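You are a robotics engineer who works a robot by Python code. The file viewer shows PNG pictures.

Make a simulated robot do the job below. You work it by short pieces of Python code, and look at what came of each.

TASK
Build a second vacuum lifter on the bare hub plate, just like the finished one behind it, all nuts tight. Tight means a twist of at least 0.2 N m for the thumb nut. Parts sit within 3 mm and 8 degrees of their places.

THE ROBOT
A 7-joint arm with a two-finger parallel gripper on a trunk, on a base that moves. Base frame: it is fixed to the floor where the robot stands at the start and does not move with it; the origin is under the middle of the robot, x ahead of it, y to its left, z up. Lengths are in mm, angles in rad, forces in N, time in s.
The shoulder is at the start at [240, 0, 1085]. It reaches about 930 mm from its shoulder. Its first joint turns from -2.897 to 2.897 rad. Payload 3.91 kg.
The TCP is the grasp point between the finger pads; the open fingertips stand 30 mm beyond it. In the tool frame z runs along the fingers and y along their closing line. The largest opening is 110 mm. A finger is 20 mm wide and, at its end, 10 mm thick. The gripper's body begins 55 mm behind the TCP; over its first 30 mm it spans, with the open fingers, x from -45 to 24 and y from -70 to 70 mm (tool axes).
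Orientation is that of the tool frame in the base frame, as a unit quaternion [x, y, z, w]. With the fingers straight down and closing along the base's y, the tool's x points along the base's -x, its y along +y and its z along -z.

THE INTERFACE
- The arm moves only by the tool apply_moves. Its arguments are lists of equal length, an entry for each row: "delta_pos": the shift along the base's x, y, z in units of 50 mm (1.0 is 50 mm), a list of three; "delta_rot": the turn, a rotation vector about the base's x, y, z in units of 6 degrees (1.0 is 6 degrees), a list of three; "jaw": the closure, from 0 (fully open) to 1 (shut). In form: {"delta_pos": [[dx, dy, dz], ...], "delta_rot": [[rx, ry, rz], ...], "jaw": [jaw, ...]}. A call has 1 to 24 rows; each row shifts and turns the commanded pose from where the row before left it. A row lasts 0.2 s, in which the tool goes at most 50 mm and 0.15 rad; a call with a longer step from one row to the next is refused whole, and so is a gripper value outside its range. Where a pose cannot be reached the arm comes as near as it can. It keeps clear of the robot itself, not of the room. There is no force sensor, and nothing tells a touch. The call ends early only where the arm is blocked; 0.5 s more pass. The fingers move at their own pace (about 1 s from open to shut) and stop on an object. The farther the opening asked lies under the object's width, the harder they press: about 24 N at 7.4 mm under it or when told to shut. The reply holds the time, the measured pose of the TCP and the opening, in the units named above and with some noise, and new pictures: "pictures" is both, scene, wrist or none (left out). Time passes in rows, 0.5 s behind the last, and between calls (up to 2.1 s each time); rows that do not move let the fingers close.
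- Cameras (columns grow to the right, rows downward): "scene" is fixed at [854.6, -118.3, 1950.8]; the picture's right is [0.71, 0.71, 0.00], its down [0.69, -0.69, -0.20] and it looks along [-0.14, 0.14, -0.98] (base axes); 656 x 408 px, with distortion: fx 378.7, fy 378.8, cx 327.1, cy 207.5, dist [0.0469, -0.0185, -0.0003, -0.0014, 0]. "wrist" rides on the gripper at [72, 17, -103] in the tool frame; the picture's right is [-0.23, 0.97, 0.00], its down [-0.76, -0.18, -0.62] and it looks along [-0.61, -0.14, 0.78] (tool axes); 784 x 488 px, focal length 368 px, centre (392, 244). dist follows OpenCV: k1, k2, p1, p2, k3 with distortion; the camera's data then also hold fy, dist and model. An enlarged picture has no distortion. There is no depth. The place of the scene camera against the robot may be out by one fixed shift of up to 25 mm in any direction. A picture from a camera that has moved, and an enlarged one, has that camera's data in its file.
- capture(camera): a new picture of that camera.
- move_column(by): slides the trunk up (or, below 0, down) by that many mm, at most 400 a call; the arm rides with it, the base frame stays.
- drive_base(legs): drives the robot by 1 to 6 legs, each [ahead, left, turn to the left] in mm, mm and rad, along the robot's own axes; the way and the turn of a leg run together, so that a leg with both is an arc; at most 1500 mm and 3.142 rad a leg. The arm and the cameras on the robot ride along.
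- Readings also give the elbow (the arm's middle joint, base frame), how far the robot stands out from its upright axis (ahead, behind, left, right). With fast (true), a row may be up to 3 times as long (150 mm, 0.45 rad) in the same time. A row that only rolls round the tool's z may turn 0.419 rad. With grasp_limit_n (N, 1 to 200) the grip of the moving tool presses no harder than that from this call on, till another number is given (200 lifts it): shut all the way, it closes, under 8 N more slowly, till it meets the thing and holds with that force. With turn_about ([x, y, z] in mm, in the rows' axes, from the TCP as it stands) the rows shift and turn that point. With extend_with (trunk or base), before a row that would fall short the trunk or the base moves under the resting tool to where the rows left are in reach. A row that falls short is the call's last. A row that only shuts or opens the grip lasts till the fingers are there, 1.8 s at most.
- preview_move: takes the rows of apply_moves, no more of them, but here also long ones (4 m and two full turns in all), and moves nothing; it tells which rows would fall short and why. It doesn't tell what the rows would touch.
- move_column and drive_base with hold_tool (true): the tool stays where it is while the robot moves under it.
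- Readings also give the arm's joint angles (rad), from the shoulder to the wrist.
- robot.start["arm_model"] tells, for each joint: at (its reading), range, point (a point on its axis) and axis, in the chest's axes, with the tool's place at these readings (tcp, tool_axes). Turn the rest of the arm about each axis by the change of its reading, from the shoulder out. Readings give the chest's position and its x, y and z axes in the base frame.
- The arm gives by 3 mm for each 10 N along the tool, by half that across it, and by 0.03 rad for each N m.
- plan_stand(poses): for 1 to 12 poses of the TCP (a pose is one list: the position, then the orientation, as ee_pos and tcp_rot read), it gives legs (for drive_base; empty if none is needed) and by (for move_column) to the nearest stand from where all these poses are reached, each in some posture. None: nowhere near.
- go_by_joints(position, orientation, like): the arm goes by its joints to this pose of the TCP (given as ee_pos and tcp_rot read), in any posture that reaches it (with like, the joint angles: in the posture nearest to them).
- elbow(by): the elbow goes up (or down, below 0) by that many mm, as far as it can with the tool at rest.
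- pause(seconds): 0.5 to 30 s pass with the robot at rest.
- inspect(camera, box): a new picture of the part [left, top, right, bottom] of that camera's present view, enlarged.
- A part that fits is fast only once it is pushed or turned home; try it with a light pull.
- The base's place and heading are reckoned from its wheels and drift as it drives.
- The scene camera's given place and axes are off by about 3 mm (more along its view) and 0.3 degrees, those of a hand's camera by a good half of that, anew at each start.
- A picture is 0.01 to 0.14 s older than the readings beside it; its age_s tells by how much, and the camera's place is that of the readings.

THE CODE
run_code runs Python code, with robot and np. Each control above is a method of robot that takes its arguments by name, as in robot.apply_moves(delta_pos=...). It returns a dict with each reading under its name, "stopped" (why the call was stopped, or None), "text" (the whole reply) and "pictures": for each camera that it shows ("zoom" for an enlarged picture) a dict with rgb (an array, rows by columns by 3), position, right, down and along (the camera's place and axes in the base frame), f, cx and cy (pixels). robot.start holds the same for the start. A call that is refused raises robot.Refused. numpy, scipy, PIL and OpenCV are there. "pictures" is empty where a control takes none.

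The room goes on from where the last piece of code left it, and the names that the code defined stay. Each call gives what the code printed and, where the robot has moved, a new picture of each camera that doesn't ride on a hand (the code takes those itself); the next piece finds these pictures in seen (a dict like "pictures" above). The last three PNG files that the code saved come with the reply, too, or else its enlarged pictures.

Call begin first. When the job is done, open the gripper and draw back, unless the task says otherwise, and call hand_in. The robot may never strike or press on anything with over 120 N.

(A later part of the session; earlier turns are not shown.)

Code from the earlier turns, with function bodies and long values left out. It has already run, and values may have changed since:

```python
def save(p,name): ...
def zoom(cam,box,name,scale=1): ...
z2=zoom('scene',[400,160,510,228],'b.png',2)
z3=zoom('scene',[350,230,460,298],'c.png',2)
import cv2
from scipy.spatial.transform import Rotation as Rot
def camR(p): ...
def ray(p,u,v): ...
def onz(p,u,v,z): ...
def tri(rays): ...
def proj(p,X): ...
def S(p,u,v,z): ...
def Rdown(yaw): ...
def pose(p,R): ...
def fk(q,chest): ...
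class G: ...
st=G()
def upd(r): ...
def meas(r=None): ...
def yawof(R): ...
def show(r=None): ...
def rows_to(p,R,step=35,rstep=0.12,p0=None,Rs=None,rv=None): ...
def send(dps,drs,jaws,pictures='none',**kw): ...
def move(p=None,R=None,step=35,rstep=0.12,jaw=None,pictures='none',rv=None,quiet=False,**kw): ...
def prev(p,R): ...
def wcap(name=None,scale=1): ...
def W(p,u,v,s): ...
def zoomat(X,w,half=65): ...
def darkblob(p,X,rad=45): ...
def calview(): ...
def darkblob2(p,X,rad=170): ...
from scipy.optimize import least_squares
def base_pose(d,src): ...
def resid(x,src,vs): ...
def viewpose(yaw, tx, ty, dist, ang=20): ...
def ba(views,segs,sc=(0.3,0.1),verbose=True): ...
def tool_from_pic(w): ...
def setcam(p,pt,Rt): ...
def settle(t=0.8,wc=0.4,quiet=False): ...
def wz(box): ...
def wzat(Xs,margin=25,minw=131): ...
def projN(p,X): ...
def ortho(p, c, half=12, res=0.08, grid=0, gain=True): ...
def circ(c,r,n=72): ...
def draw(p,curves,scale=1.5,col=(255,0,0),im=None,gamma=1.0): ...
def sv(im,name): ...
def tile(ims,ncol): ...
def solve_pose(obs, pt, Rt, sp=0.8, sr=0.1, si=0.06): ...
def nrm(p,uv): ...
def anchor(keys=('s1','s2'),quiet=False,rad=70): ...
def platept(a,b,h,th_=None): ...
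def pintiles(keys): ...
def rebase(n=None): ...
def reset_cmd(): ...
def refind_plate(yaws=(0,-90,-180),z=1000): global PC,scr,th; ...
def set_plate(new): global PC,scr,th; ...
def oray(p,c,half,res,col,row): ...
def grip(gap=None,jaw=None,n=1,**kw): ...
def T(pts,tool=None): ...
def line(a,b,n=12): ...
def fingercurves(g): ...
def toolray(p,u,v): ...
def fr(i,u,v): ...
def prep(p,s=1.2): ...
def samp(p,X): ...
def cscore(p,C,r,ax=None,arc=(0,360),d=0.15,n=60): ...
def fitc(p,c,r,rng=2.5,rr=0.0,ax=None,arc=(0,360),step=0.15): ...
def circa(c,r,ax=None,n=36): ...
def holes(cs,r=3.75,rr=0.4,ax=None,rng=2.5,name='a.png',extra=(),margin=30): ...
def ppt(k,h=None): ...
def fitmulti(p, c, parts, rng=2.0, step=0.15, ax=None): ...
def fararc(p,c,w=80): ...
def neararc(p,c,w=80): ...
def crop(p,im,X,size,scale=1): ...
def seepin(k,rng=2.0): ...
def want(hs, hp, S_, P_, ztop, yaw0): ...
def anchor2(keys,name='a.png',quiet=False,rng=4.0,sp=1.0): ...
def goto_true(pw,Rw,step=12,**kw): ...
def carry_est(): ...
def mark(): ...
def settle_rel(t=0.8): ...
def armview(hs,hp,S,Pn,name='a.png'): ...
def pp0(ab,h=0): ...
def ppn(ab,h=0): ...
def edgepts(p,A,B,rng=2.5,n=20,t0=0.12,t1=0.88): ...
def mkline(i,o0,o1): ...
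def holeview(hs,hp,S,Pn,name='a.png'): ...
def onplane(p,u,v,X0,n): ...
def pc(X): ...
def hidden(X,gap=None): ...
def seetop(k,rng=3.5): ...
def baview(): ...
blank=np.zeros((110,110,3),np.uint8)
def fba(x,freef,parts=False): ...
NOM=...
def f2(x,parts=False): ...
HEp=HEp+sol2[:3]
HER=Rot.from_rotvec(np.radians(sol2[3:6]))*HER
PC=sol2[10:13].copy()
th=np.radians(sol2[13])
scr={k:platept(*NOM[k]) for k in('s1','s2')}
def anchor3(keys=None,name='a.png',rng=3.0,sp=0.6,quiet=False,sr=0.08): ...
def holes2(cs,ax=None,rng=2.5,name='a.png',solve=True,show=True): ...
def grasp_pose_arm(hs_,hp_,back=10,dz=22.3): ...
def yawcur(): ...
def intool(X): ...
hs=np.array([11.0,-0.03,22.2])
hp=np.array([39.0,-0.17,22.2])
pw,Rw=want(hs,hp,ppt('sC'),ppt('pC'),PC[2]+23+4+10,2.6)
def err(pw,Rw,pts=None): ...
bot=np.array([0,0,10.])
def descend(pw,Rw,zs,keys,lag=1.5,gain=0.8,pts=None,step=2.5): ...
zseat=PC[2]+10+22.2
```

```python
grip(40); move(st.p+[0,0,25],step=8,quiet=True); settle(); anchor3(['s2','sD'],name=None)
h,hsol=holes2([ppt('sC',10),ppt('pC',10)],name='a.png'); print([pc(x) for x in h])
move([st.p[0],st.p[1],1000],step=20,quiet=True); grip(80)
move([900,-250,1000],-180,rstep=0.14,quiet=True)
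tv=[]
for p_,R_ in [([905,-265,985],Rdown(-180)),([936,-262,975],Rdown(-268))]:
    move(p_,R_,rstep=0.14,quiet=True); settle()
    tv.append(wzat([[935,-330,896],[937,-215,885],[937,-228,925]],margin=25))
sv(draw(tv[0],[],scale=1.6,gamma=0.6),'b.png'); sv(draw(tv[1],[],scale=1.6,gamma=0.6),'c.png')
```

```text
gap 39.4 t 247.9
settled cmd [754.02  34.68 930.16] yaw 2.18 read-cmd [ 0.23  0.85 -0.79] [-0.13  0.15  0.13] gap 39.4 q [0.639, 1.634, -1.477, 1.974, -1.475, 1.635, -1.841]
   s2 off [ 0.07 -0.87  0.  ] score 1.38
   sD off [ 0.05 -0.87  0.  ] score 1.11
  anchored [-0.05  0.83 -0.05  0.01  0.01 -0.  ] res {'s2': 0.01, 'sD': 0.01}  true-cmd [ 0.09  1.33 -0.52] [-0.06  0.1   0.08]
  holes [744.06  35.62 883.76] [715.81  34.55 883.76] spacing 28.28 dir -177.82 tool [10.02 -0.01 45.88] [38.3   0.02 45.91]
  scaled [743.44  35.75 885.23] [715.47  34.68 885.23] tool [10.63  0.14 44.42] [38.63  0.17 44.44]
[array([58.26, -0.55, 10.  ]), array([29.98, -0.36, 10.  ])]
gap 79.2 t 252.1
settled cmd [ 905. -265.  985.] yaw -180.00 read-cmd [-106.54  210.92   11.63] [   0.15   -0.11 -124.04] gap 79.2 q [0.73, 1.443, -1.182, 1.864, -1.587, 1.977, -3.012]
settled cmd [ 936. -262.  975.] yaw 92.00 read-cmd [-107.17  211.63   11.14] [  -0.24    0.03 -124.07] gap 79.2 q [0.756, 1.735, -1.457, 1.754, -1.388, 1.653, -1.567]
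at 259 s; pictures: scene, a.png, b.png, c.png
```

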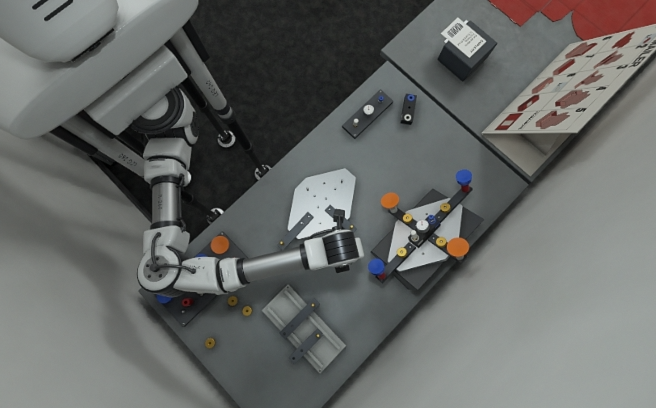

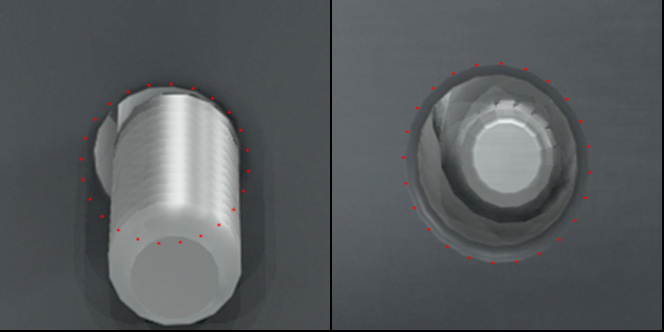

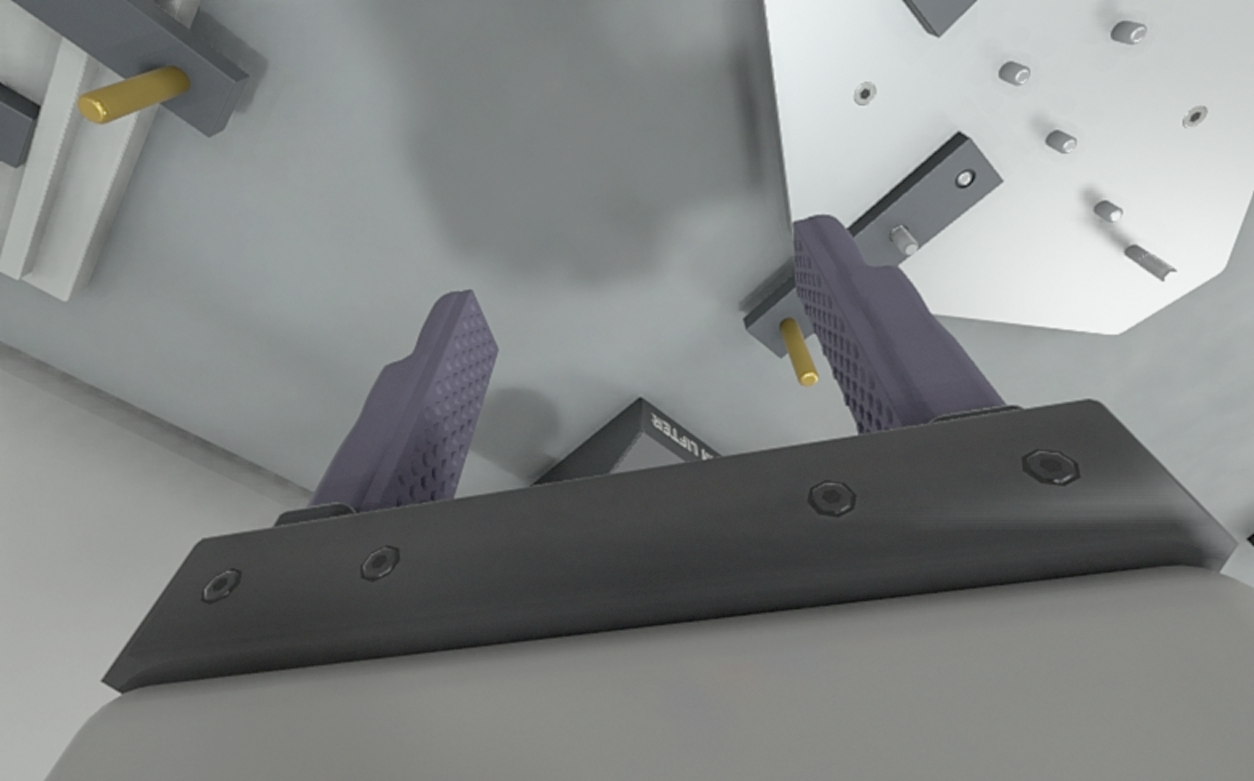

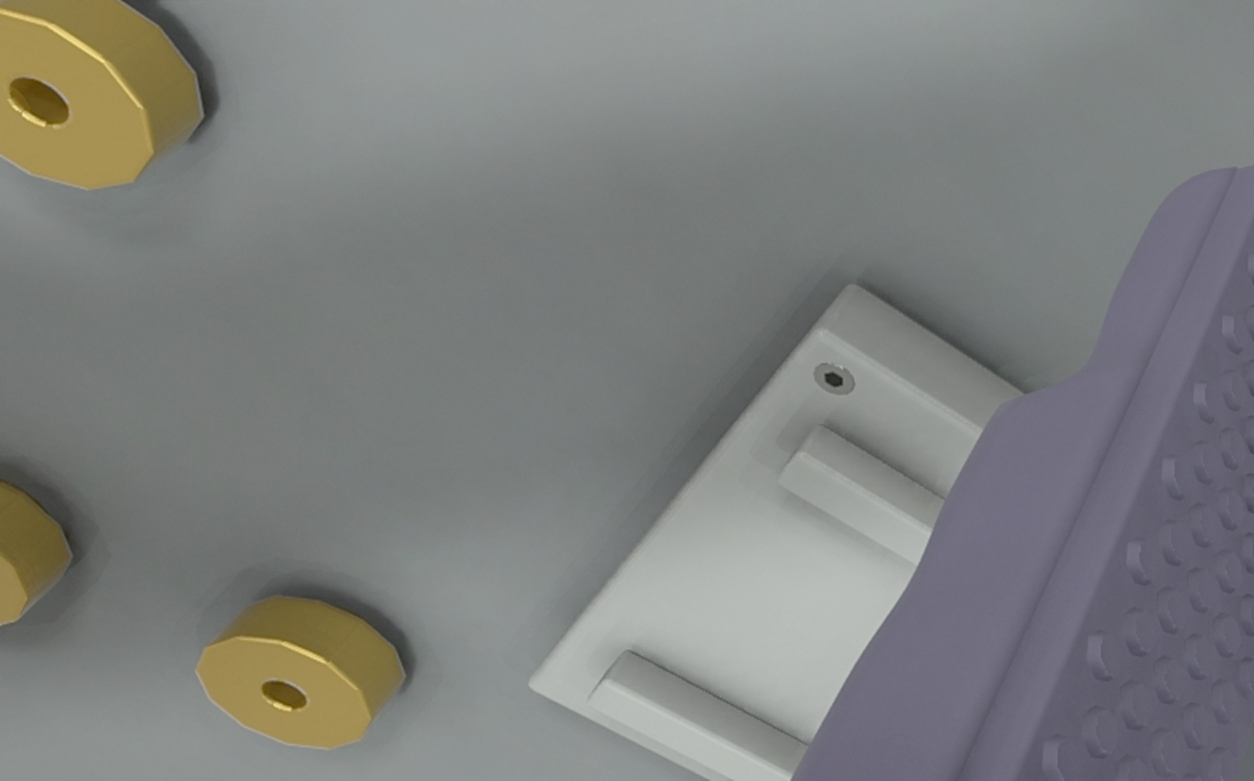

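```python
print(st.last['text'])
reset_cmd(); st.yawu=yawof(st.R)
def send(dps,drs,jaws,pictures='none',tol=9,rtol=5,**kw):
    r=None
    for i in range(0,len(dps),24):
        a=dps[i:i+24]; b=drs[i:i+24]; j=jaws[i:i+24]
        r=robot.apply_moves(delta_pos=[[float(x)/50 for x in d] for d in a],delta_rot=[[float(np.degrees(x))/6 for x in d] for d in b],jaw=[float(x) for x in j],pictures=pictures if i+24>=len(dps) else 'none',**kw)
        upd(r); st.jaw=j[-1]
        for d,w in zip(a,b):
            st.p=st.p+d; st.R=Rot.from_rotvec(w)*st.R
            st.yawu+=(yawof(st.R)-st.yawu+180)%360-180
        pm,Rm=meas(r); ep=np.linalg.norm(pm-st.p); er=np.degrees((Rm*st.R.inv()).magnitude())
        extra=[l for l in r['text'].split('\n') if l.split(':')[0] not in r and not l.startswith('joints allow')]
        if extra: print('NOTE',extra)
        if r['stopped'] or ep>tol or er>rtol:
            print('STOPPED/SHORT',ep,er,r['text']); raise RuntimeError('stopped')
    return r
def path(p,R,step,rstep):
    # R: unwrapped yaw, or (unwrapped yaw, tilt in tool frame), or Rotation (short way)
    if isinstance(R,Rot): y1=st.yawu+(yawof(R)-st.yawu+180)%360-180; t1=Rdown(y1).inv()*R
    elif isinstance(R,tuple): y1,t1=R
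    else: y1,t1=float(R),Rot.identity()
    y0=st.yawu; t0=Rdown(y0).inv()*st.R; dt=(t0.inv()*t1).as_rotvec(); d=np.array(p,float)-st.p
    ang=np.hypot(np.radians(y1-y0),np.linalg.norm(dt))*1.03
    n=max(1,int(np.ceil(max(np.linalg.norm(d)/step,ang/rstep)-1e-9)))
    Rs=[Rdown(y0+(y1-y0)*k/n)*t0*Rot.from_rotvec(dt*k/n) for k in range(n+1)]
    return [d/n]*n,[(Rs[k+1]*Rs[k].inv()).as_rotvec() for k in range(n)]
def move(p=None,R=None,step=35,rstep=0.13,jaw=None,quiet=True,check=True,**kw):
    if p is None: p=st.p
    if R is None: R=st.R
    a,b=path(p,R,step,rstep)
    if check and (np.linalg.norm(np.sum(a,0))>40 or np.linalg.norm(np.sum(b,0))>0.2):
        t=prev(p,R)
        if 'every row' not in t: print(t); raise RuntimeError('not reachable')
    r=send(a,b,[st.jaw if jaw is None else jaw]*len(a),**kw)
    if not quiet: show(r)
    return r
def prev(p,R):
    a,b=path(p,R,60,0.27)
    r=robot.preview_move(delta_pos=[[float(x)/50 for x in d] for d in a],delta_rot=[[float(np.degrees(x))/6 for x in d] for d in b],jaw=[st.jaw]*len(a))
    return r['text']
move(st.p+[-20,-60,15],quiet=False)
move([880,-240,1000],-120,quiet=False); settle(); rebase()
za=robot.inspect(camera='scene',box=[350,230,460,298])['pictures']['zoom']
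zb=robot.inspect(camera='scene',box=[400,160,510,228])['pictures']['zoom']
sv(tile([z3['rgb'],za['rgb'],z2['rgb'],zb['rgb']],2),'a.png')
```

```text
clock: 259.1
ee_pos: [829.2, -50.1, 986.2]
tcp_rot: [0.276, 0.961, -0.001, -0.001]
finger_gap: 79.2
joint angles: [0.756, 1.735, -1.457, 1.754, -1.388, 1.653, -1.567]
elbow: [612.1, -335.4, 1157.2]
trunk travel left (down, up): [-606.0, 76.0]
robot x, y, heading: [91.1, -116.9, -0.003]
stands out: [791.0, 340.0, 340.0, 340.0]
chest position: [229.7, -119.5, 1092.7]
chest axes: [[1.0, 0.0, 0.0], [0.0, 1.0, 0.0], [0.0, 0.0, 1.0]]
t 259.9 p [ 808.9 -111.1 1000.5] yaw -31.94 dp [-0.3 -1.  -0.7] dR(deg) [ 0.11 -0.03  0.11] gap 79.2 q [0.92, 1.744, -1.398, 1.833, -1.356, 1.689, -1.644] elb [571.8, -379.8, 1154.6] chestz 1088.5  
t 262.9 p [ 880.3 -241.1  999.4] yaw -120.25 dp [ 0.3 -1.1 -0.6] dR(deg) [-0.07  0.36 -0.25] gap 79.2 q [0.981, 1.81, -1.527, 1.491, -1.333, 1.635, -0.52] elb [554.8, -390.2, 1174.2] chestz 1088.5  
settled cmd [ 880. -240. 1000.] yaw -120.00 read-cmd [-0.65 -0.47  0.24] [-0.12  0.19 -0.19] gap 79.2 q [0.981, 1.81, -1.527, 1.492, -1.335, 1.635, -0.522]
rebased by [-0.65 -0.47  0.24] [-0.12  0.19 -0.19] from 1
at 264 s; pictures: scene, a.png
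```

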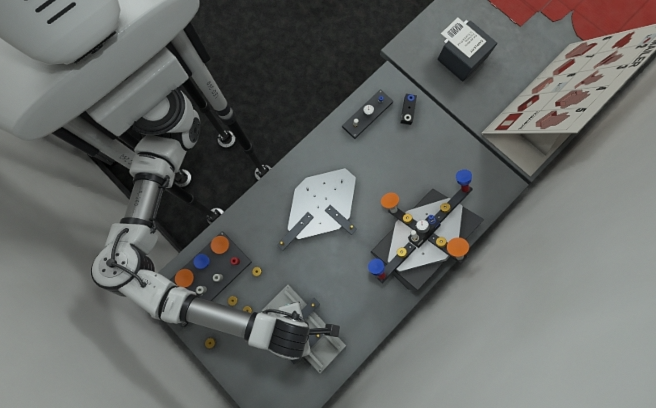

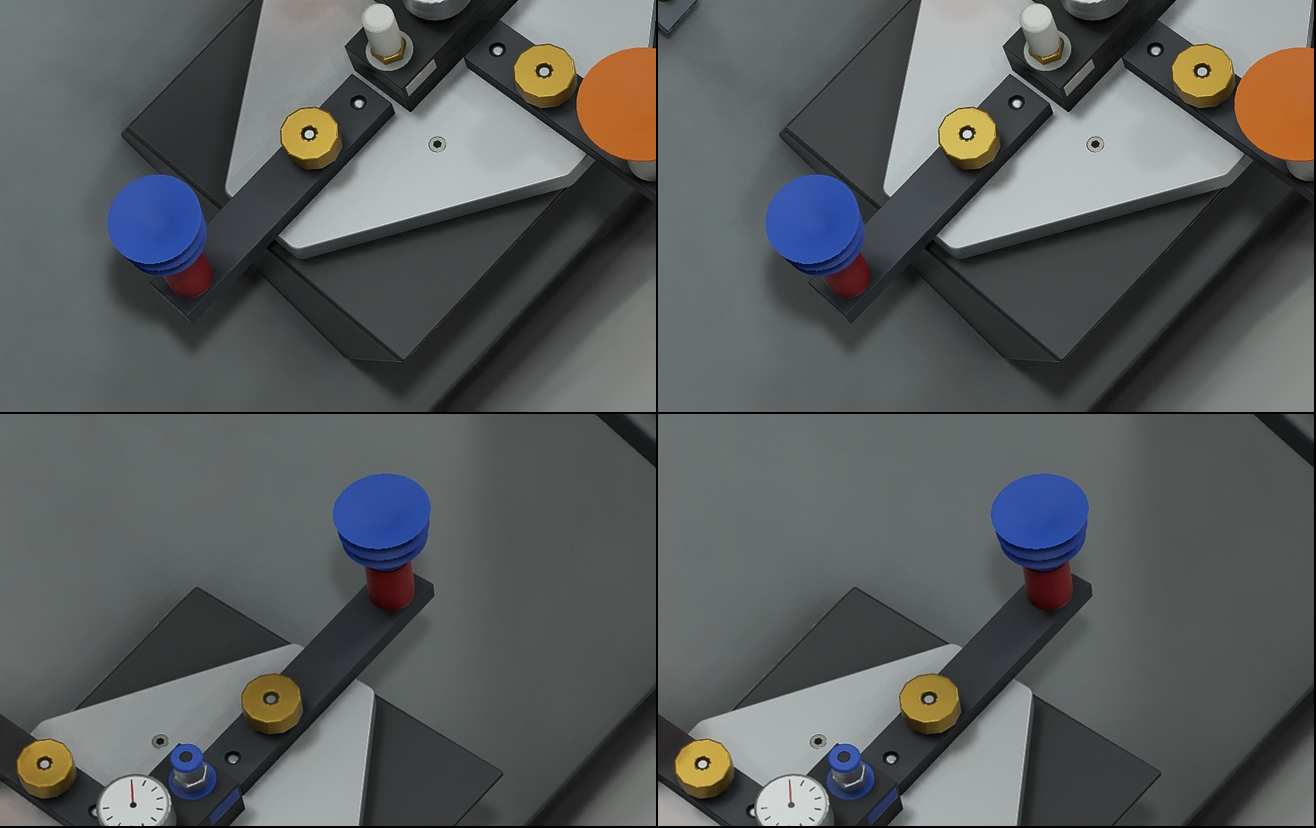

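```python
tv=[]
for p_,y_ in [([950,-268,965],-180),([936,-268,965],-268)]:
    move([p_[0],p_[1],990],y_); move(p_,y_); settle()
    tv.append(wzat([[935,-330,896],[937,-215,885],[937,-228,925]],margin=25))
sv(draw(tv[0],[],scale=1.6,gamma=0.6),'b.png'); sv(draw(tv[1],[],scale=1.6,gamma=0.6),'c.png')
```

```text
settled cmd [ 950. -268.  965.] yaw -180.00 read-cmd [ 0.39 -1.47  0.2 ] [ 0.14 -0.08 -0.02] gap 79.2 q [0.808, 1.782, -1.665, 1.138, -1.339, 1.574, 0.319]
settled cmd [ 936. -268.  965.] yaw 92.00 read-cmd [ 0.55 -0.33  0.94] [-0.01 -0.01  0.2 ] gap 79.2 q [0.846, 1.862, -1.761, 1.223, -1.232, 1.497, 1.869]
at 272 s; pictures: scene, b.png, c.png
```

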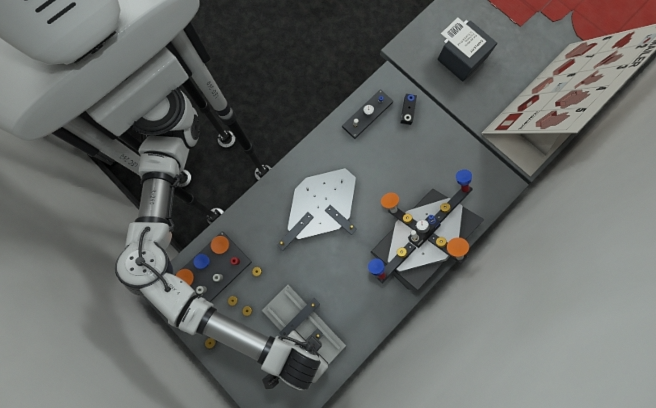

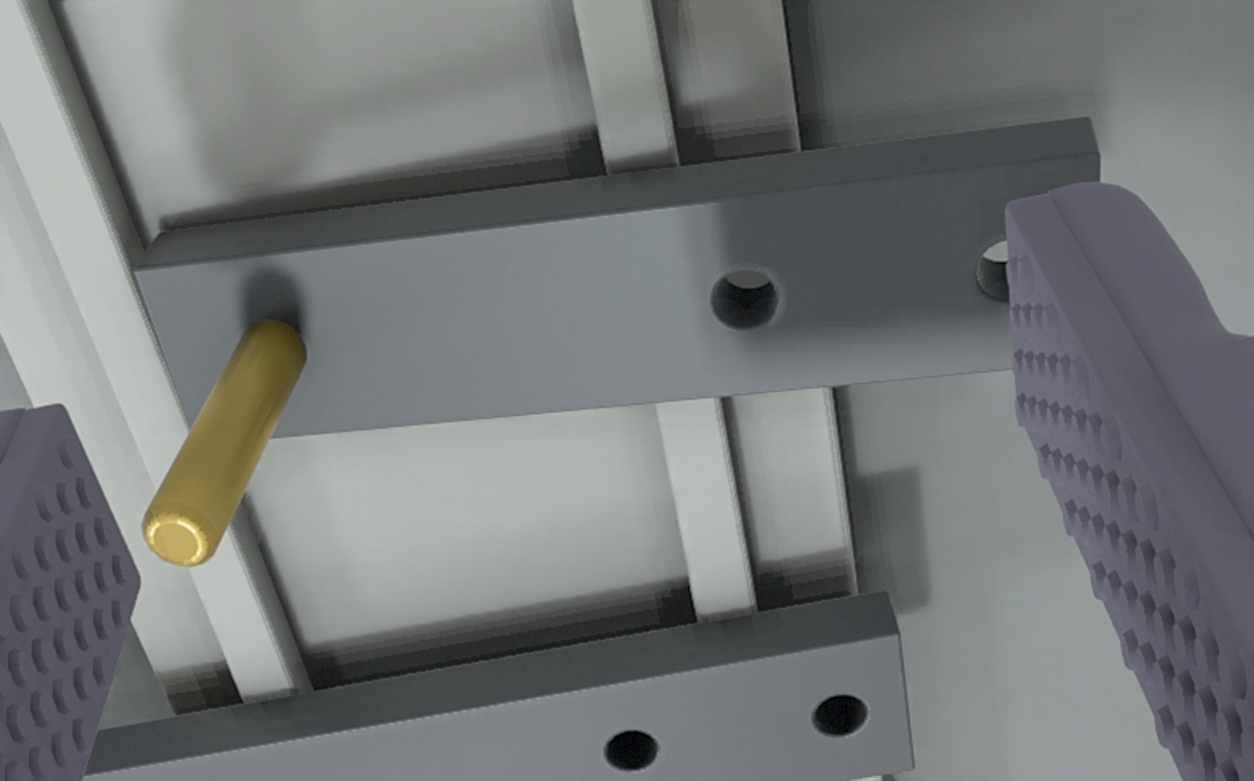

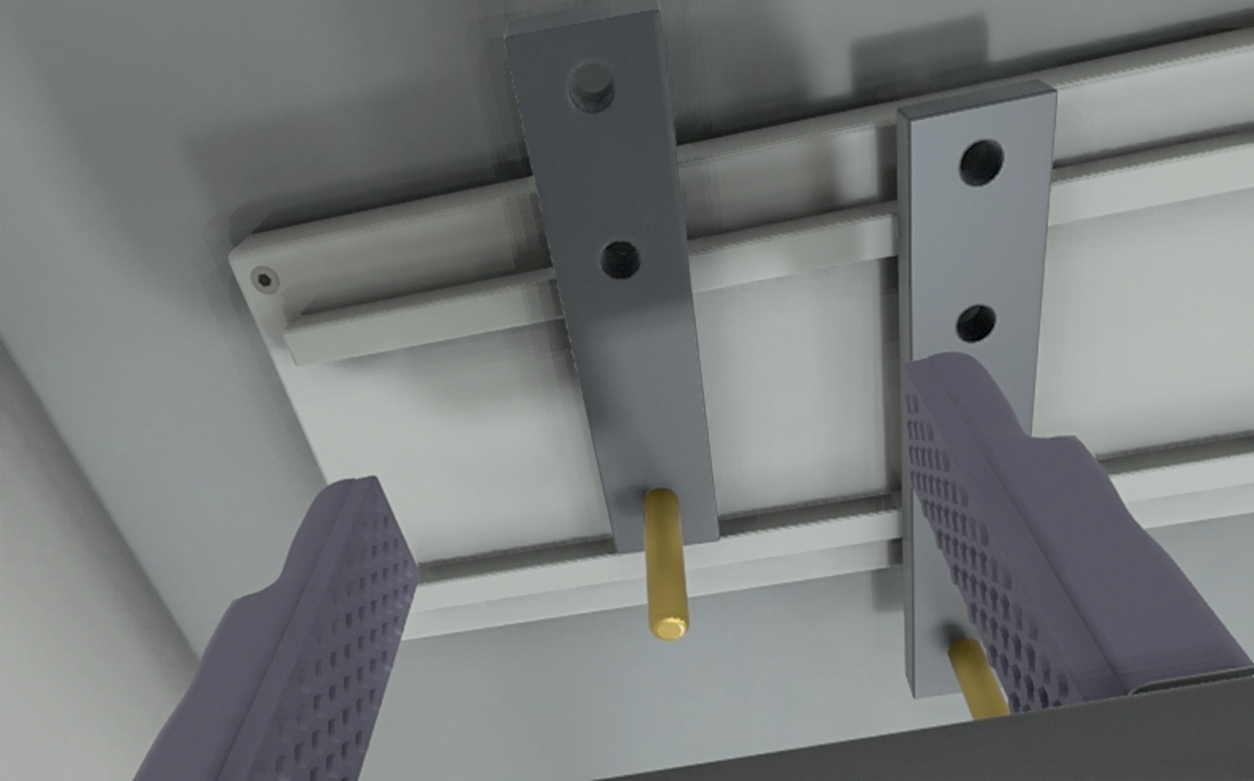

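```python
M={'c++':((137,268),(618,552)),'c+-':((1099,153),(506,37)),'s':((745,299),(620,260)),'peg':((180,540),(670,628)),'2s':((632,750),(976,323)),'2p':((841,715),(982,162)),'2c+':((899,633),(910,118)),'2c-':((913,769),(1056,92))}
def R2(p,uv,s=1.6): return ray(p,(uv[0]+.5)/s-.5,(uv[1]+.5)/s-.5)
Q={}
for k,(a,b) in M.items():
    Q[k],e=tri([R2(tv[0],a),R2(tv[1],b)]); print(k,Q[k],e)
d=Q['c+-']-Q['c++']; print(d,np.linalg.norm(d),'tilt',np.degrees(np.arcsin(d[2]/np.linalg.norm(d))),'az',np.degrees(np.arctan2(d[1],d[0])))
print(np.linalg.norm(Q['2s']-Q['2p']),np.linalg.norm(Q['2c+']-Q['2c-']))
```

```text
c++ [ 950.41 -221.89  884.26] [0.21, 0.21]
c+- [ 946.55 -325.54  899.63] [0.2, 0.2]
s [ 936.43 -288.84  894.87] [0.23, 0.23]
peg [ 938.22 -229.48  925.12] [0.2, 0.2]
2s [ 873.87 -264.61  892.52] [0.18, 0.18]
2p [ 873.72 -292.54  892.54] [0.15, 0.15]
2c+ [ 885.39 -301.34  892.28] [0.29, 0.29]
2c- [ 862.43 -300.95  892.79] [0.17, 0.17]
[  -3.86 -103.65   15.37] 104.85758951495784 tilt 8.42903881519997 az -92.13240588725667
27.928363039504806 22.96877477790485
at 272 s; pictures: none, as the robot has not moved
```

```python
tl=Rot.from_euler('y',8.4,degrees=True); Ra=Rdown(-272.1)*tl
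ux=Ra.apply([1,0,0]); uz=Ra.apply([0,0,1]); print(ux,uz)
axA=Rot.from_matrix(np.column_stack([ux,np.cross(-uz,ux),-uz]))
s3=Q['s']-[0,0,0.5]; p3=s3+28*ux
pg=s3-10*ux-22.3*uz
grip(40)
move(pg-30*uz,(-272.1,tl),step=15); settle()
h,hsol=holes2([s3,p3],ax=axA)
mark()
def gp3(h):
    d=h[1]-h[0]; yaw=np.degrees(np.arctan2(d[1],d[0]))-180; R=Rdown(yaw)*tl
    return h[0]-R.apply([10,0,22.3]),R
pg,Rg=gp3(h); print(pg,yawof(Rg))
goto_true(pg-12*uz,Rg,step=8); settle_rel(); h,hsol=holes2(h,ax=axA); sv(st.w['rgb'],'b.png')
```

```text
[-0.04 -0.99  0.15] [-0.01 -0.15 -0.99]
gap 39.5 t 272.5
settled cmd [ 937.07 -271.31  944.65] yaw 87.90 read-cmd [ 0.52 -0.62  0.51] [-0.02  0.01 -0.06] gap 39.5 q [0.803, 1.881, -1.845, 1.255, -1.321, 1.482, 2.002]
  holes [ 936.44 -288.45  894.32] [ 935.22 -316.16  898.41] spacing 28.04 dir -92.53 tool [ 9.19  0.31 52.55] [37.23  0.5  52.56]
  scaled [ 936.42 -288.5   894.54] [ 935.2  -316.17  898.63] tool [ 9.28  0.33 52.34] [37.28  0.52 52.35]
[ 937.02 -275.31  914.92] 87.46867559203531
settled cmd [ 936.77 -273.18  926.48] yaw 87.50 read-cmd [-0.57 -0.81  1.18] [ 0.07 -0.01  0.39] gap 39.5 q [0.806, 1.859, -1.861, 1.264, -1.337, 1.456, 2.009]
  holes [ 936.47 -288.31  894.3 ] [ 935.13 -315.9   898.38] spacing 27.93 dir -92.77 tool [ 9.86 -0.03 34.3 ] [37.79  0.08 34.3 ]
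  scaled [ 936.51 -288.2   893.92] [ 935.17 -315.87  898.01] tool [ 9.69 -0.07 34.66] [37.69  0.04 34.66]
at 276 s; pictures: scene, a.png, b.png
```

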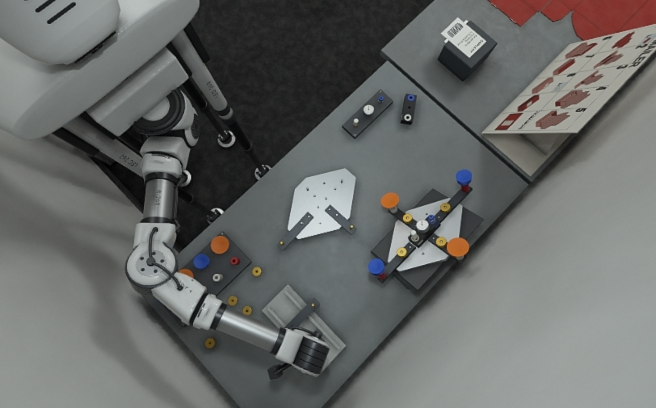

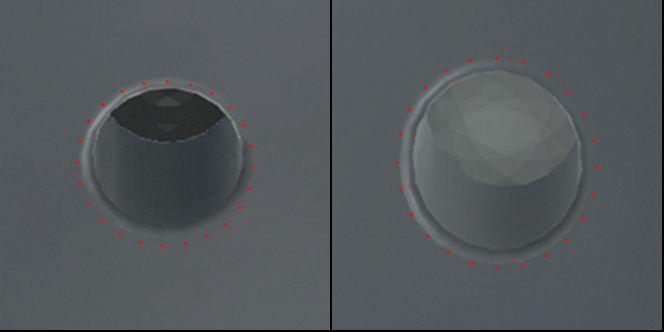

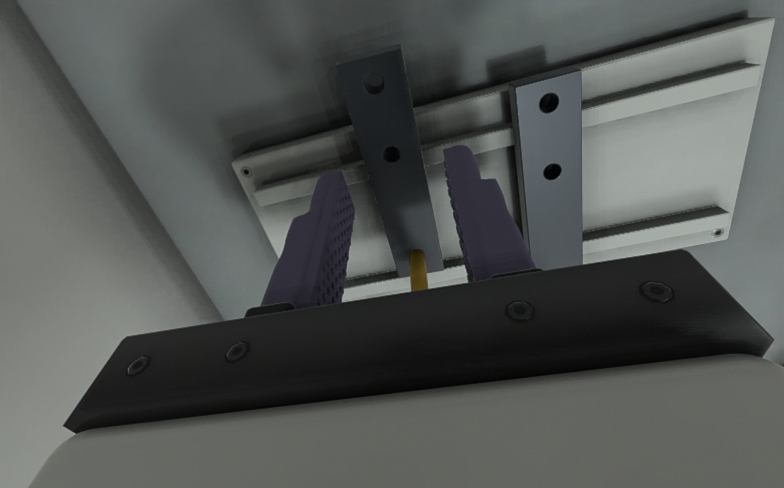

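```python
pg,Rg=gp3(h); goto_true(pg,Rg,step=5); settle_rel(); h,hsol=holes2(h,ax=axA,name=None)
grip(jaw=1.0); settle_rel(); h,hsol=holes2(h,ax=axA,name=None); ht=intool(hsol)
move(st.p+[0,-2,20],step=6); move([st.p[0],st.p[1],995],-268,step=20); settle()
h,hsol=holes2(T(ht),name='a.png'); hs,hp=intool(hsol); print(hs,hp)
pw,Rw=want(hs,hp,ppt('sB'),ppt('pB'),PC[2]+23+4+10,-177.4); print(pw,yawof(Rw))
move([760,-100,1000],-200,step=25)
move([pw[0],pw[1],990],Rw,step=25)
move(pw+[0,0,8],Rw,step=15); settle()
anchor3(['s1','sA'],name='b.png'); sv(st.w['rgb'],'c.png')
```

```text
settled cmd [ 936.79 -274.8   914.59] yaw 87.27 read-cmd [ 0.36 -0.63 -0.14] [0.04 0.04 0.11] gap 39.5 q [0.803, 1.841, -1.873, 1.262, -1.347, 1.44, 2.021]
  holes [ 936.1  -288.75  894.36] [ 934.95 -316.72  898.5 ] spacing 28.30 dir -92.36 tool [10.47  0.34 22.3 ] [38.76  0.14 22.3 ]
  scaled [ 935.92 -289.2   895.79] [ 934.79 -316.88  899.88] tool [11.13  0.5  20.96] [39.13  0.3  20.96]
gap 23.8 t 278.7
settled cmd [ 936.79 -274.8   914.59] yaw 87.27 read-cmd [ 0.35 -0.62 -0.09] [0.05 0.04 0.11] gap 23.4 q [0.803, 1.841, -1.873, 1.262, -1.347, 1.44, 2.019]
  holes [ 936.76 -288.64  894.34] [ 935.16 -316.49  898.46] spacing 28.20 dir -93.29 tool [10.32 -0.31 22.3 ] [38.52 -0.06 22.3 ]
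  scaled [ 936.64 -288.94  895.29] [ 935.05 -316.59  899.38] tool [10.76 -0.2  21.41] [38.76  0.05 21.41]
settled cmd [ 936.79 -276.8   995.  ] yaw 92.00 read-cmd [ 0.2  -1.28 -0.59] [-0.11  0.19  0.08] gap 23.4 q [0.845, 1.895, -1.744, 1.18, -1.206, 1.545, 1.836]
  holes [ 937.21 -288.55  973.25] [ 938.21 -316.31  973.28] spacing 27.78 dir -87.95 tool [10.96  0.05 21.41] [38.75  0.05 21.41]
  scaled [ 937.31 -288.06  972.26] [ 938.31 -316.04  972.29] tool [10.48 -0.07 22.39] [38.48 -0.07 22.39]
[10.48 -0.07 22.39] [38.48 -0.07 22.39]
[617.43  30.42 933.15] -177.42772106057092
settled cmd [617.43  30.42 941.15] yaw -177.43 read-cmd [-0.62 -0.04  0.26] [-0.12 -0.05  0.12] gap 23.4 q [0.747, 1.82, -1.463, 2.389, -1.323, 1.463, 1.595]
   s1 off [ 0.2  -0.01  0.  ] score 1.69
   sA off [ 0.2  -0.06  0.  ] score 1.34
  anchored [-0.17 -0.02  0.09  0.   -0.    0.01] res {'s1': 0.0, 'sA': 0.01}  true-cmd [-0.54 -0.05  0.25] [-0.07 -0.03  0.08]
at 289 s; pictures: scene, a.png, b.png, c.png
```

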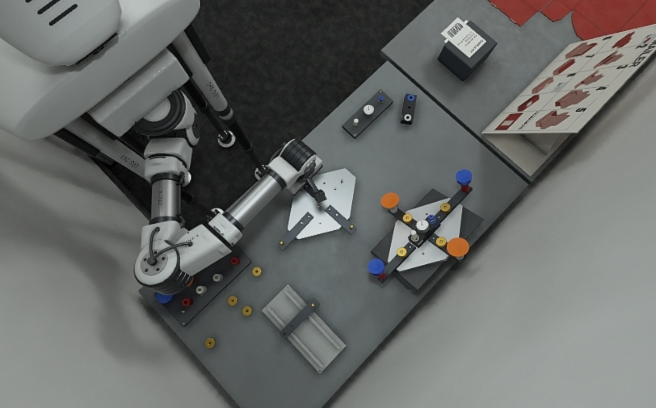

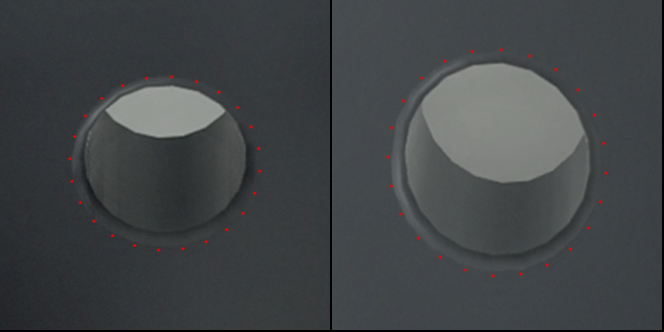

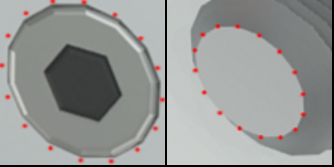

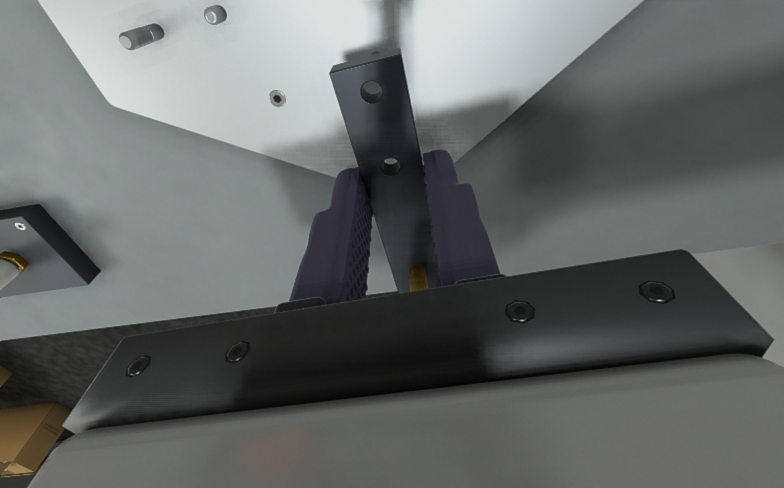

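```python
h,hsol=holes2(T([hs,hp]),name=None)
hs=np.array([10.55,-0.07,22.2]); hp=np.array([38.55,-0.07,22.2])
pw,Rw=want(hs,hp,ppt('sB'),ppt('pB'),PC[2]+23+4+10,-177.4)
ok=descend(pw,Rw,[zseat+30,zseat+27,zseat+25,zseat+23.7],['s1','sA'],gain=0.7)
if ok: ok=descend(pw,Rw,[zseat+17,zseat+11],['s1','sA'],gain=0.5)
holeview(hs,hp,'sB','pB')
```

```text
holes [627.31  30.91 919.01] [655.36  32.18 919.02] spacing 28.09 dir 2.60 tool [10.42 -0.08 22.39] [38.51 -0.05 22.39]
  scaled [627.5   30.87 919.4 ] [655.47  32.14 919.41] tool [10.61 -0.03 22.01] [38.61 -0.   22.01]
  anchored [ 0.08 -0.17 -0.05  0.   -0.02  0.03] res {'s1': 0.01, 'sA': 0.03}  true-cmd [-0.51 -0.22 -0.61] [-0.09 -0.08  0.09]
  ERR tcp [-0.11 -0.19 -0.86] rot [-0.09 -0.08  0.09] 
  anchored [-0.34 -0.29  0.43  0.    0.01 -0.01] res {'s1': 0.01, 'sA': 0.01}  true-cmd [-1.04 -1.31  0.42] [-0.08 -0.04  0.09]
  ERR tcp [-0.57 -1.15  1.04] rot [-0.08 -0.04  0.09] 
  anchored [-0.23 -0.36  0.02 -0.    0.01 -0.01] res {'s1': 0.0, 'sA': 0.01}  true-cmd [ 0.1  -0.74  0.44] [-0.08 -0.06  0.07]
  ERR tcp [0.97 0.23 0.01] rot [-0.08 -0.06  0.07] 
  anchored [-0.53 -0.36  0.31 -0.    0.01 -0.01] res {'s1': 0.01, 'sA': 0.01}  true-cmd [-0.61 -0.55  0.43] [-0.07 -0.04  0.07]
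  ERR tcp [-0.41  0.25 -0.01] rot [-0.07 -0.04  0.07] 
  anchored [-0.46 -0.43  0.73  0.    0.01 -0.02] res {'s1': 0.01, 'sA': 0.02}  true-cmd [-0.81 -0.43  0.95] [-0.03 -0.06  0.05]
  ERR tcp [-0.4   0.25  0.52] rot [-0.03 -0.06  0.05] 
  anchored [-0.21  0.21 -0.37  0.   -0.04  0.06] res {'s1': 0.03, 'sA': 0.05}  true-cmd [ 0.02 -0.71  0.16] [-0.05 -0.07  0.11]
  ERR tcp [ 0.62 -0.16 -0.79] rot [-0.05 -0.07  0.11]
at 298 s; pictures: scene, a.png
```

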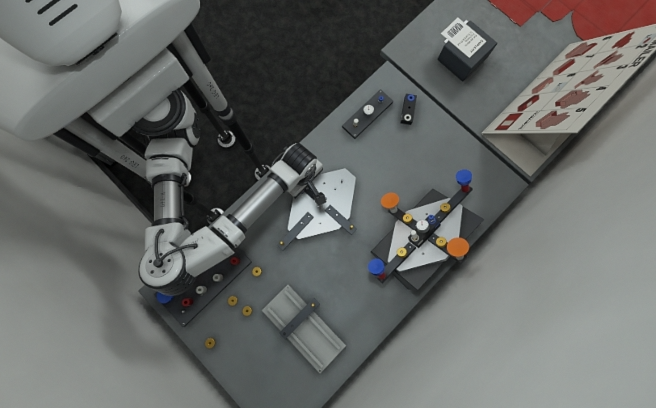

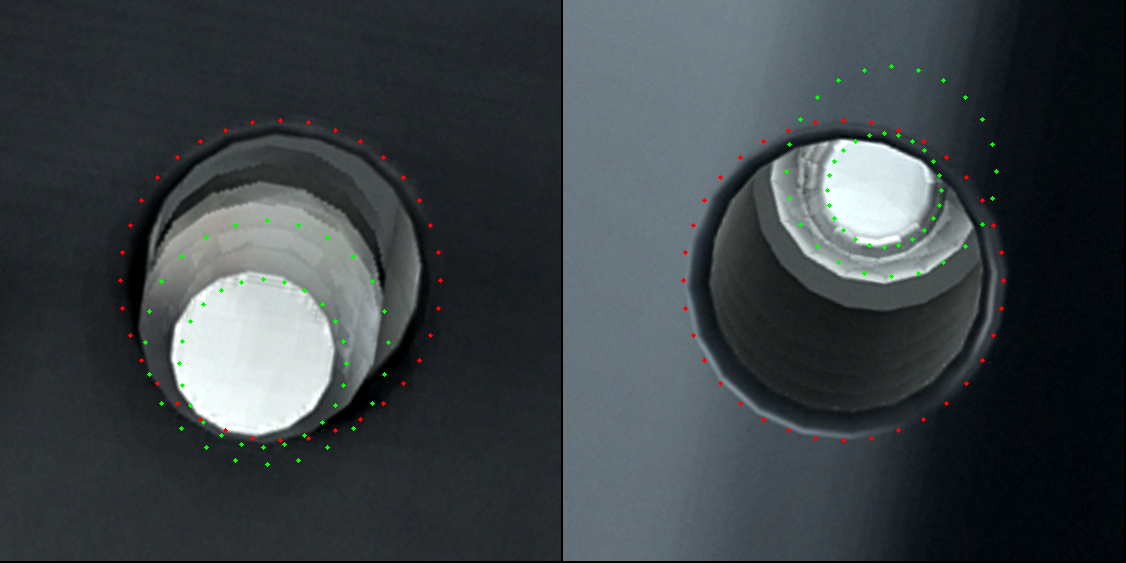

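```python
ok=descend(pw+[-0.15,0.1,0],Rw,[zseat+9.5,zseat+7,zseat+3,zseat+0],['s1','sA'],gain=0.5)
holeview(hs,hp,'sB','pB')
```

```text
anchored [-0.48 -0.01 -0.55  0.   -0.04  0.07] res {'s1': 0.03, 'sA': 0.06}  true-cmd [-0.24 -0.97  0.35] [ 0.02 -0.11  0.15]
  ERR tcp [ 0.13 -0.38  0.19] rot [ 0.02 -0.11  0.15] 
  anchored [-0.55  0.17  0.12  0.01 -0.03  0.06] res {'s1': 0.02, 'sA': 0.05}  true-cmd [-0.63 -0.41  0.78] [-0.04 -0.08  0.12]
  ERR tcp [-0.32  0.36  0.44] rot [-0.04 -0.08  0.12] 
  anchored [-0.54  0.4  -0.58  0.   -0.03  0.07] res {'s1': 0.03, 'sA': 0.05}  true-cmd [-0.57 -0.26  0.08] [-0.06 -0.1   0.16]
  ERR tcp [-0.11  0.34 -0.7 ] rot [-0.06 -0.1   0.16] 
  anchored [-0.14 -0.41  0.91  0.    0.03 -0.05] res {'s1': 0.02, 'sA': 0.04}  true-cmd [-0.75 -0.91  1.3 ] [-0.04 -0.07  0.05]
  ERR tcp [-0.24 -0.49  1.22] rot [-0.04 -0.07  0.05]
at 303 s; pictures: scene, a.png
```

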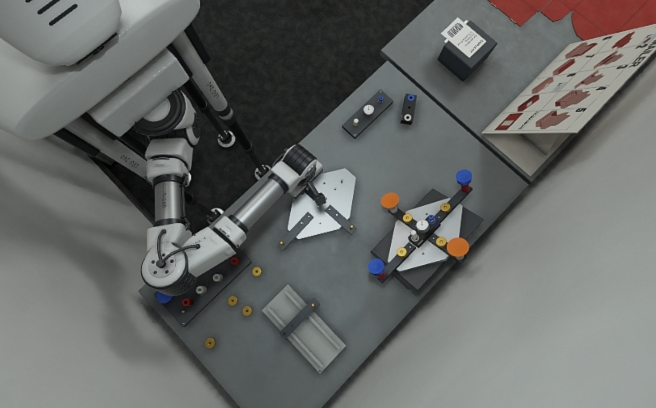

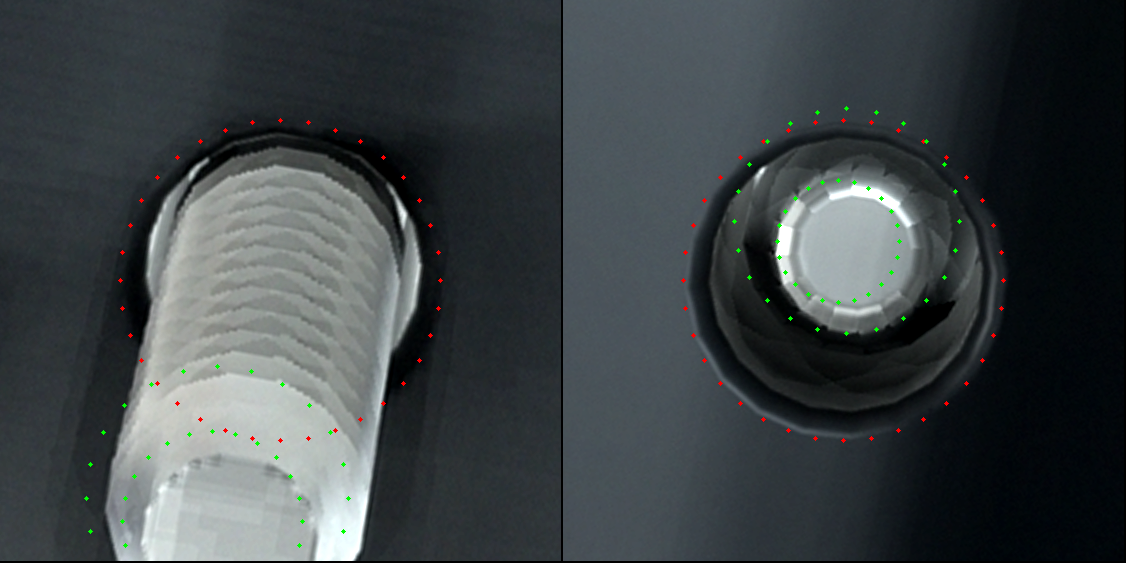

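```python
move(st.p+[0,0,-1.0]); robot.pause(seconds=0.5)
grip(40); move(st.p+[0,0,25],step=8); settle(); anchor3(['s1','sA'],name=None)
h,hsol=holes2([ppt('sB',10),ppt('pB',10)],name='a.png'); print([pc(x) for x in h])
move([st.p[0],st.p[1],1000],step=20)
move([700,-30,1020],-230); settle()
sv(cv2.resize(st.w['rgb'],None,fx=1.5,fy=1.5),'b.png')
```

```text
gap 39.6 t 304.4
settled cmd [617.73  30.94 929.87] yaw -177.43 read-cmd [0.19 0.63 0.69] [-0.13 -0.08  0.15] gap 39.6 q [0.74, 1.815, -1.499, 2.393, -1.353, 1.443, 1.6]
   s1 off [0.33 0.57 0.  ] score 1.72
   sA off [0.32 0.65 0.  ] score 1.44
  anchored [-0.35 -0.51 -0.1  -0.01  0.02 -0.01] res {'s1': 0.01, 'sA': 0.01}  true-cmd [-0.23 -0.13  0.31] [-0.09 -0.03  0.08]
  holes [628.14  30.86 883.76] [656.18  32.15 883.76] spacing 28.07 dir 2.63 tool [10.61  0.36 46.44] [38.68  0.37 46.45]
  scaled [628.29  30.83 884.14] [656.27  32.12 884.14] tool [10.76  0.4  46.06] [38.76  0.41 46.07]
[array([-57.77,  -0.11,  10.  ]), array([-29.7 ,  -0.08,  10.  ])]
settled cmd [ 700.  -30. 1020.] yaw 130.00 read-cmd [-1.55 -2.05 -0.11] [-0.06  0.11 -0.04] gap 39.6 q [0.916, 1.909, -1.344, 2.149, -1.166, 1.567, 2.145]
at 310 s; pictures: scene, a.png, b.png
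```

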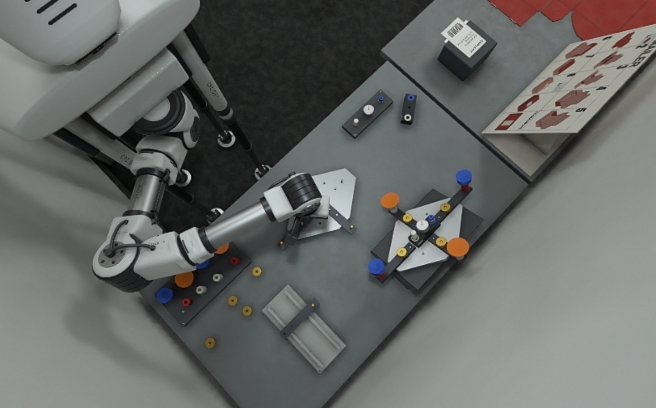

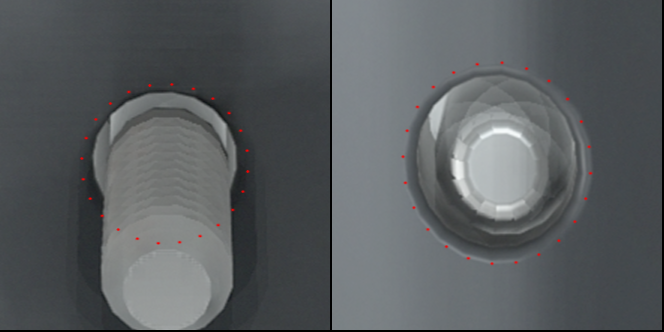

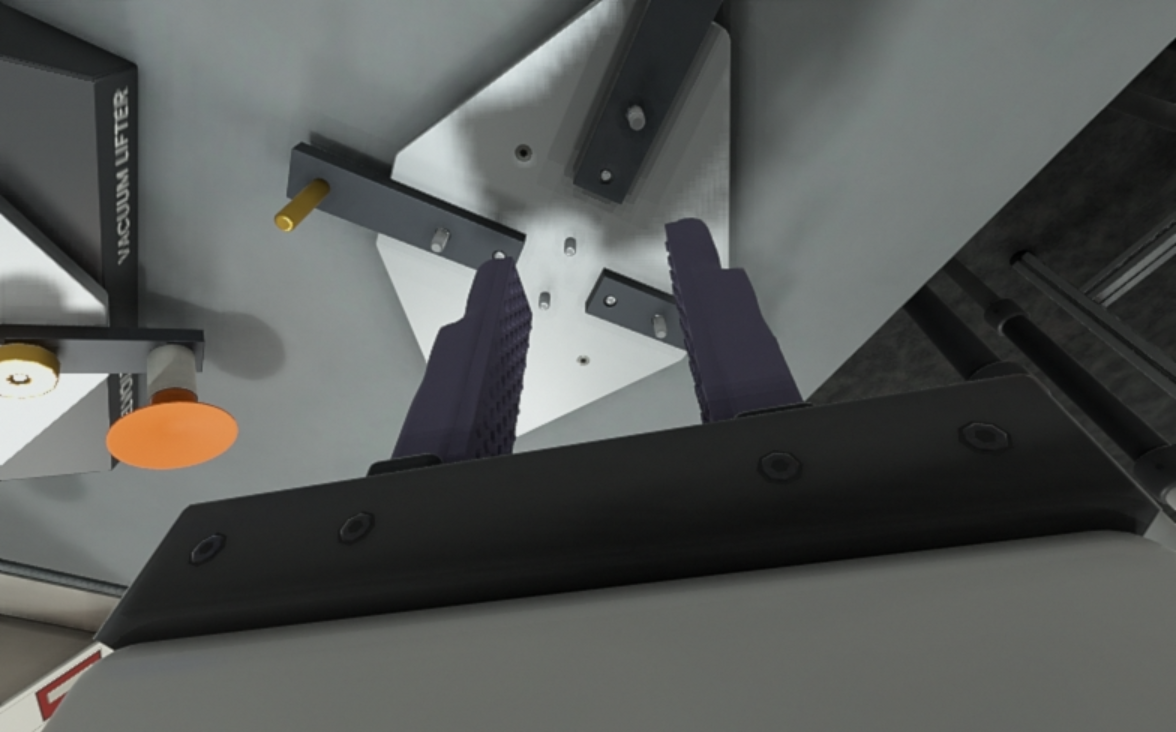

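```python
move([760,-80,1020],-230)
r=upd(robot.drive_base(legs=[[-90,120,0]])); print(r['text'])
r=upd(robot.pause(seconds=1)); reset_cmd(); settle(); rebase(); grip(110)
def refind(yaws,z=1005,keys=('s1','s2','sA','sB','sC','sD'),rng=5.0):
    global PC,th,scr
    data=[];ims=[]
    for yaw in yaws:
        a=np.radians(yaw); off=-25*np.array([np.cos(a),np.sin(a),0])
        move(np.array([PC[0],PC[1],z])+off,yaw); settle(wc=0.0); ob=[]
        for k in keys:
            X=scr[k] if k in scr else ppt(k)
            if hidden(X): ims.append(blank); continue
            n,c,s,im=seetop(k,rng); ob.append((k,n)); ims.append(im); print('  ',k,c-X,'%.2f'%s)
        data.append((st.est,st.p.copy(),st.R,ob))
    def f(x,parts=False):
        dv_=x[4:].reshape(-1,6); ri=[]
        for j,(est,_,_,ob) in enumerate(data):
            pt=est[0]+dv_[j,:3]; Rt=Rot.from_rotvec(np.radians(dv_[j,3:]))*est[1]
            Xw=x[:3]+Rot.from_euler('z',x[3],degrees=True).apply([NOM[k] for k,n in ob]); c=(Rt*HER).inv().apply(Xw-pt-Rt.apply(HEp))
            ri+=list((c[:,:2]/c[:,2:]-np.array([n for k,n in ob]))*c[:,2:])
        ri=np.array(ri)
        if parts: return np.linalg.norm(ri,axis=1)
        e=ri/sig; nn=np.linalg.norm(e,axis=1,keepdims=True)+1e-9; e=e*np.sqrt(np.log1p(nn**2/2)*2)/nn
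        return np.r_[e.ravel(),(dv_*np.array([1/.45]*3+[1/.06]*3)).ravel()]
    x=np.r_[PC,np.degrees(th),np.zeros(6*len(data))]
    for sig in (1.0,0.25,0.06): x=least_squares(f,x).x
    print('plate',x[:4],'was',PC,np.degrees(th),'res',f(x,True))
    dv_=x[4:].reshape(-1,6)
    st.hist=[(d[0][0]+dv_[j,:3]-d[1],np.degrees((Rot.from_rotvec(np.radians(dv_[j,3:]))*d[0][1]*d[2].inv()).as_rotvec())) for j,d in enumerate(data)]
    PC=x[:3].copy(); th=np.radians(x[3]); scr={k:platept(*NOM[k]) for k in('s1','s2')}
    sv(tile(ims,len(keys)),'a.png')
refind([-240,-150,-60,20]); rebase()
```

```text
clock: 313.2
ee_pos: [667.3, 42.1, 1019.4]
tcp_rot: [0.906, -0.424, 0.0, 0.001]
finger_gap: 39.6
joint angles: [0.955, 1.878, -1.393, 1.983, -1.218, 1.606, 1.936]
elbow: [463.9, -256.2, 1199.6]
trunk travel left (down, up): [-601.0, 82.0]
robot x, y, heading: [-2.4, 7.0, -0.003]
stands out: [728.0, 340.0, 340.0, 340.0]
chest position: [137.2, 3.6, 1085.3]
chest axes: [[1.0, -0.001, 0.0003], [0.001, 1.0, -0.0002], [-0.0003, 0.0002, 1.0]]
settled cmd [ 667.2   42.3 1019.2] yaw 129.84 read-cmd [-0.09 -0.6   0.52] [ 0.05 -0.11 -0.01] gap 39.6 q [0.955, 1.878, -1.393, 1.983, -1.218, 1.606, 1.936]
rebased by [-0.09 -0.6   0.52] [ 0.05 -0.11 -0.01] from 1
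gap 110.2 t 317.2
settled cmd [ 698.34   11.91 1005.  ] yaw 120.00 read-cmd [ 1.16 -0.84  0.77] [-0.02  0.25  0.02] gap 110.2 q [0.967, 1.868, -1.454, 1.888, -1.251, 1.588, 1.986]
   s1 [-1.83  1.82  0.  ] 1.42
   s2 [-1.63  1.9   0.  ] 1.70
   sA [-1.8   1.75  0.  ] 1.18
   sB [-1.72  1.8   0.  ] 1.04
   sC [-1.7   1.81  0.  ] 1.06
settled cmd [ 707.49   46.06 1005.  ] yaw -150.00 read-cmd [ 0.43 -1.16  0.74] [ 0.09  0.05 -0.11] gap 110.2 q [0.857, 1.737, -1.375, 1.855, -1.353, 1.709, 0.506]
   s1 [-1.8  2.   0. ] 1.62
   s2 [-1.49  1.83  0.  ] 1.45
   sA [-1.75  2.11  0.  ] 0.91
   sB [-1.77  1.86  0.  ] 1.32
   sC [-1.51  1.98  0.  ] 1.57
settled cmd [ 673.34   55.21 1005.  ] yaw -60.00 read-cmd [ 0.07 -1.48 -0.6 ] [ 0.1  -0.18 -0.17] gap 110.2 q [0.888, 1.73, -1.339, 1.972, -1.333, 1.716, -0.974]
   s1 [-1.62  1.55  0.  ] 1.30
   s2 [-1.75  2.    0.  ] 1.37
   sB [-1.45  1.87  0.  ] 0.94
   sC [-1.84  1.81  0.  ] 1.22
   sD [-1.63  2.16  0.  ] 1.13
settled cmd [ 662.35   25.01 1005.  ] yaw 20.00 read-cmd [ 0.04 -0.29  1.07] [ 0.19 -0.04  0.  ] gap 110.2 q [0.974, 1.709, -1.318, 2.016, -1.335, 1.733, -2.414]
   s1 [-1.96  2.65  0.  ] 1.38
   s2 [-1.79  2.46  0.  ] 1.54
   sB [-2.    2.46  0.  ] 1.49
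   sC [-1.77  2.56  0.  ] 1.22
   sD [-1.82  2.36  0.  ] 1.16
plate [684.17  35.5  873.81   2.62] was [685.84  33.56 873.76] 2.5710544909370885 res [0.06 0.06 0.04 0.02 0.06 0.04 0.03 0.01 0.02 0.01 0.12 0.02 0.06 0.04 0.02 0.05 0.02 0.03 0.01 0.  ]
rebased by [ 0.42 -0.94  0.5 ] [ 0.08  0.01 -0.06] from 4
at 330 s; pictures: scene, a.png
```

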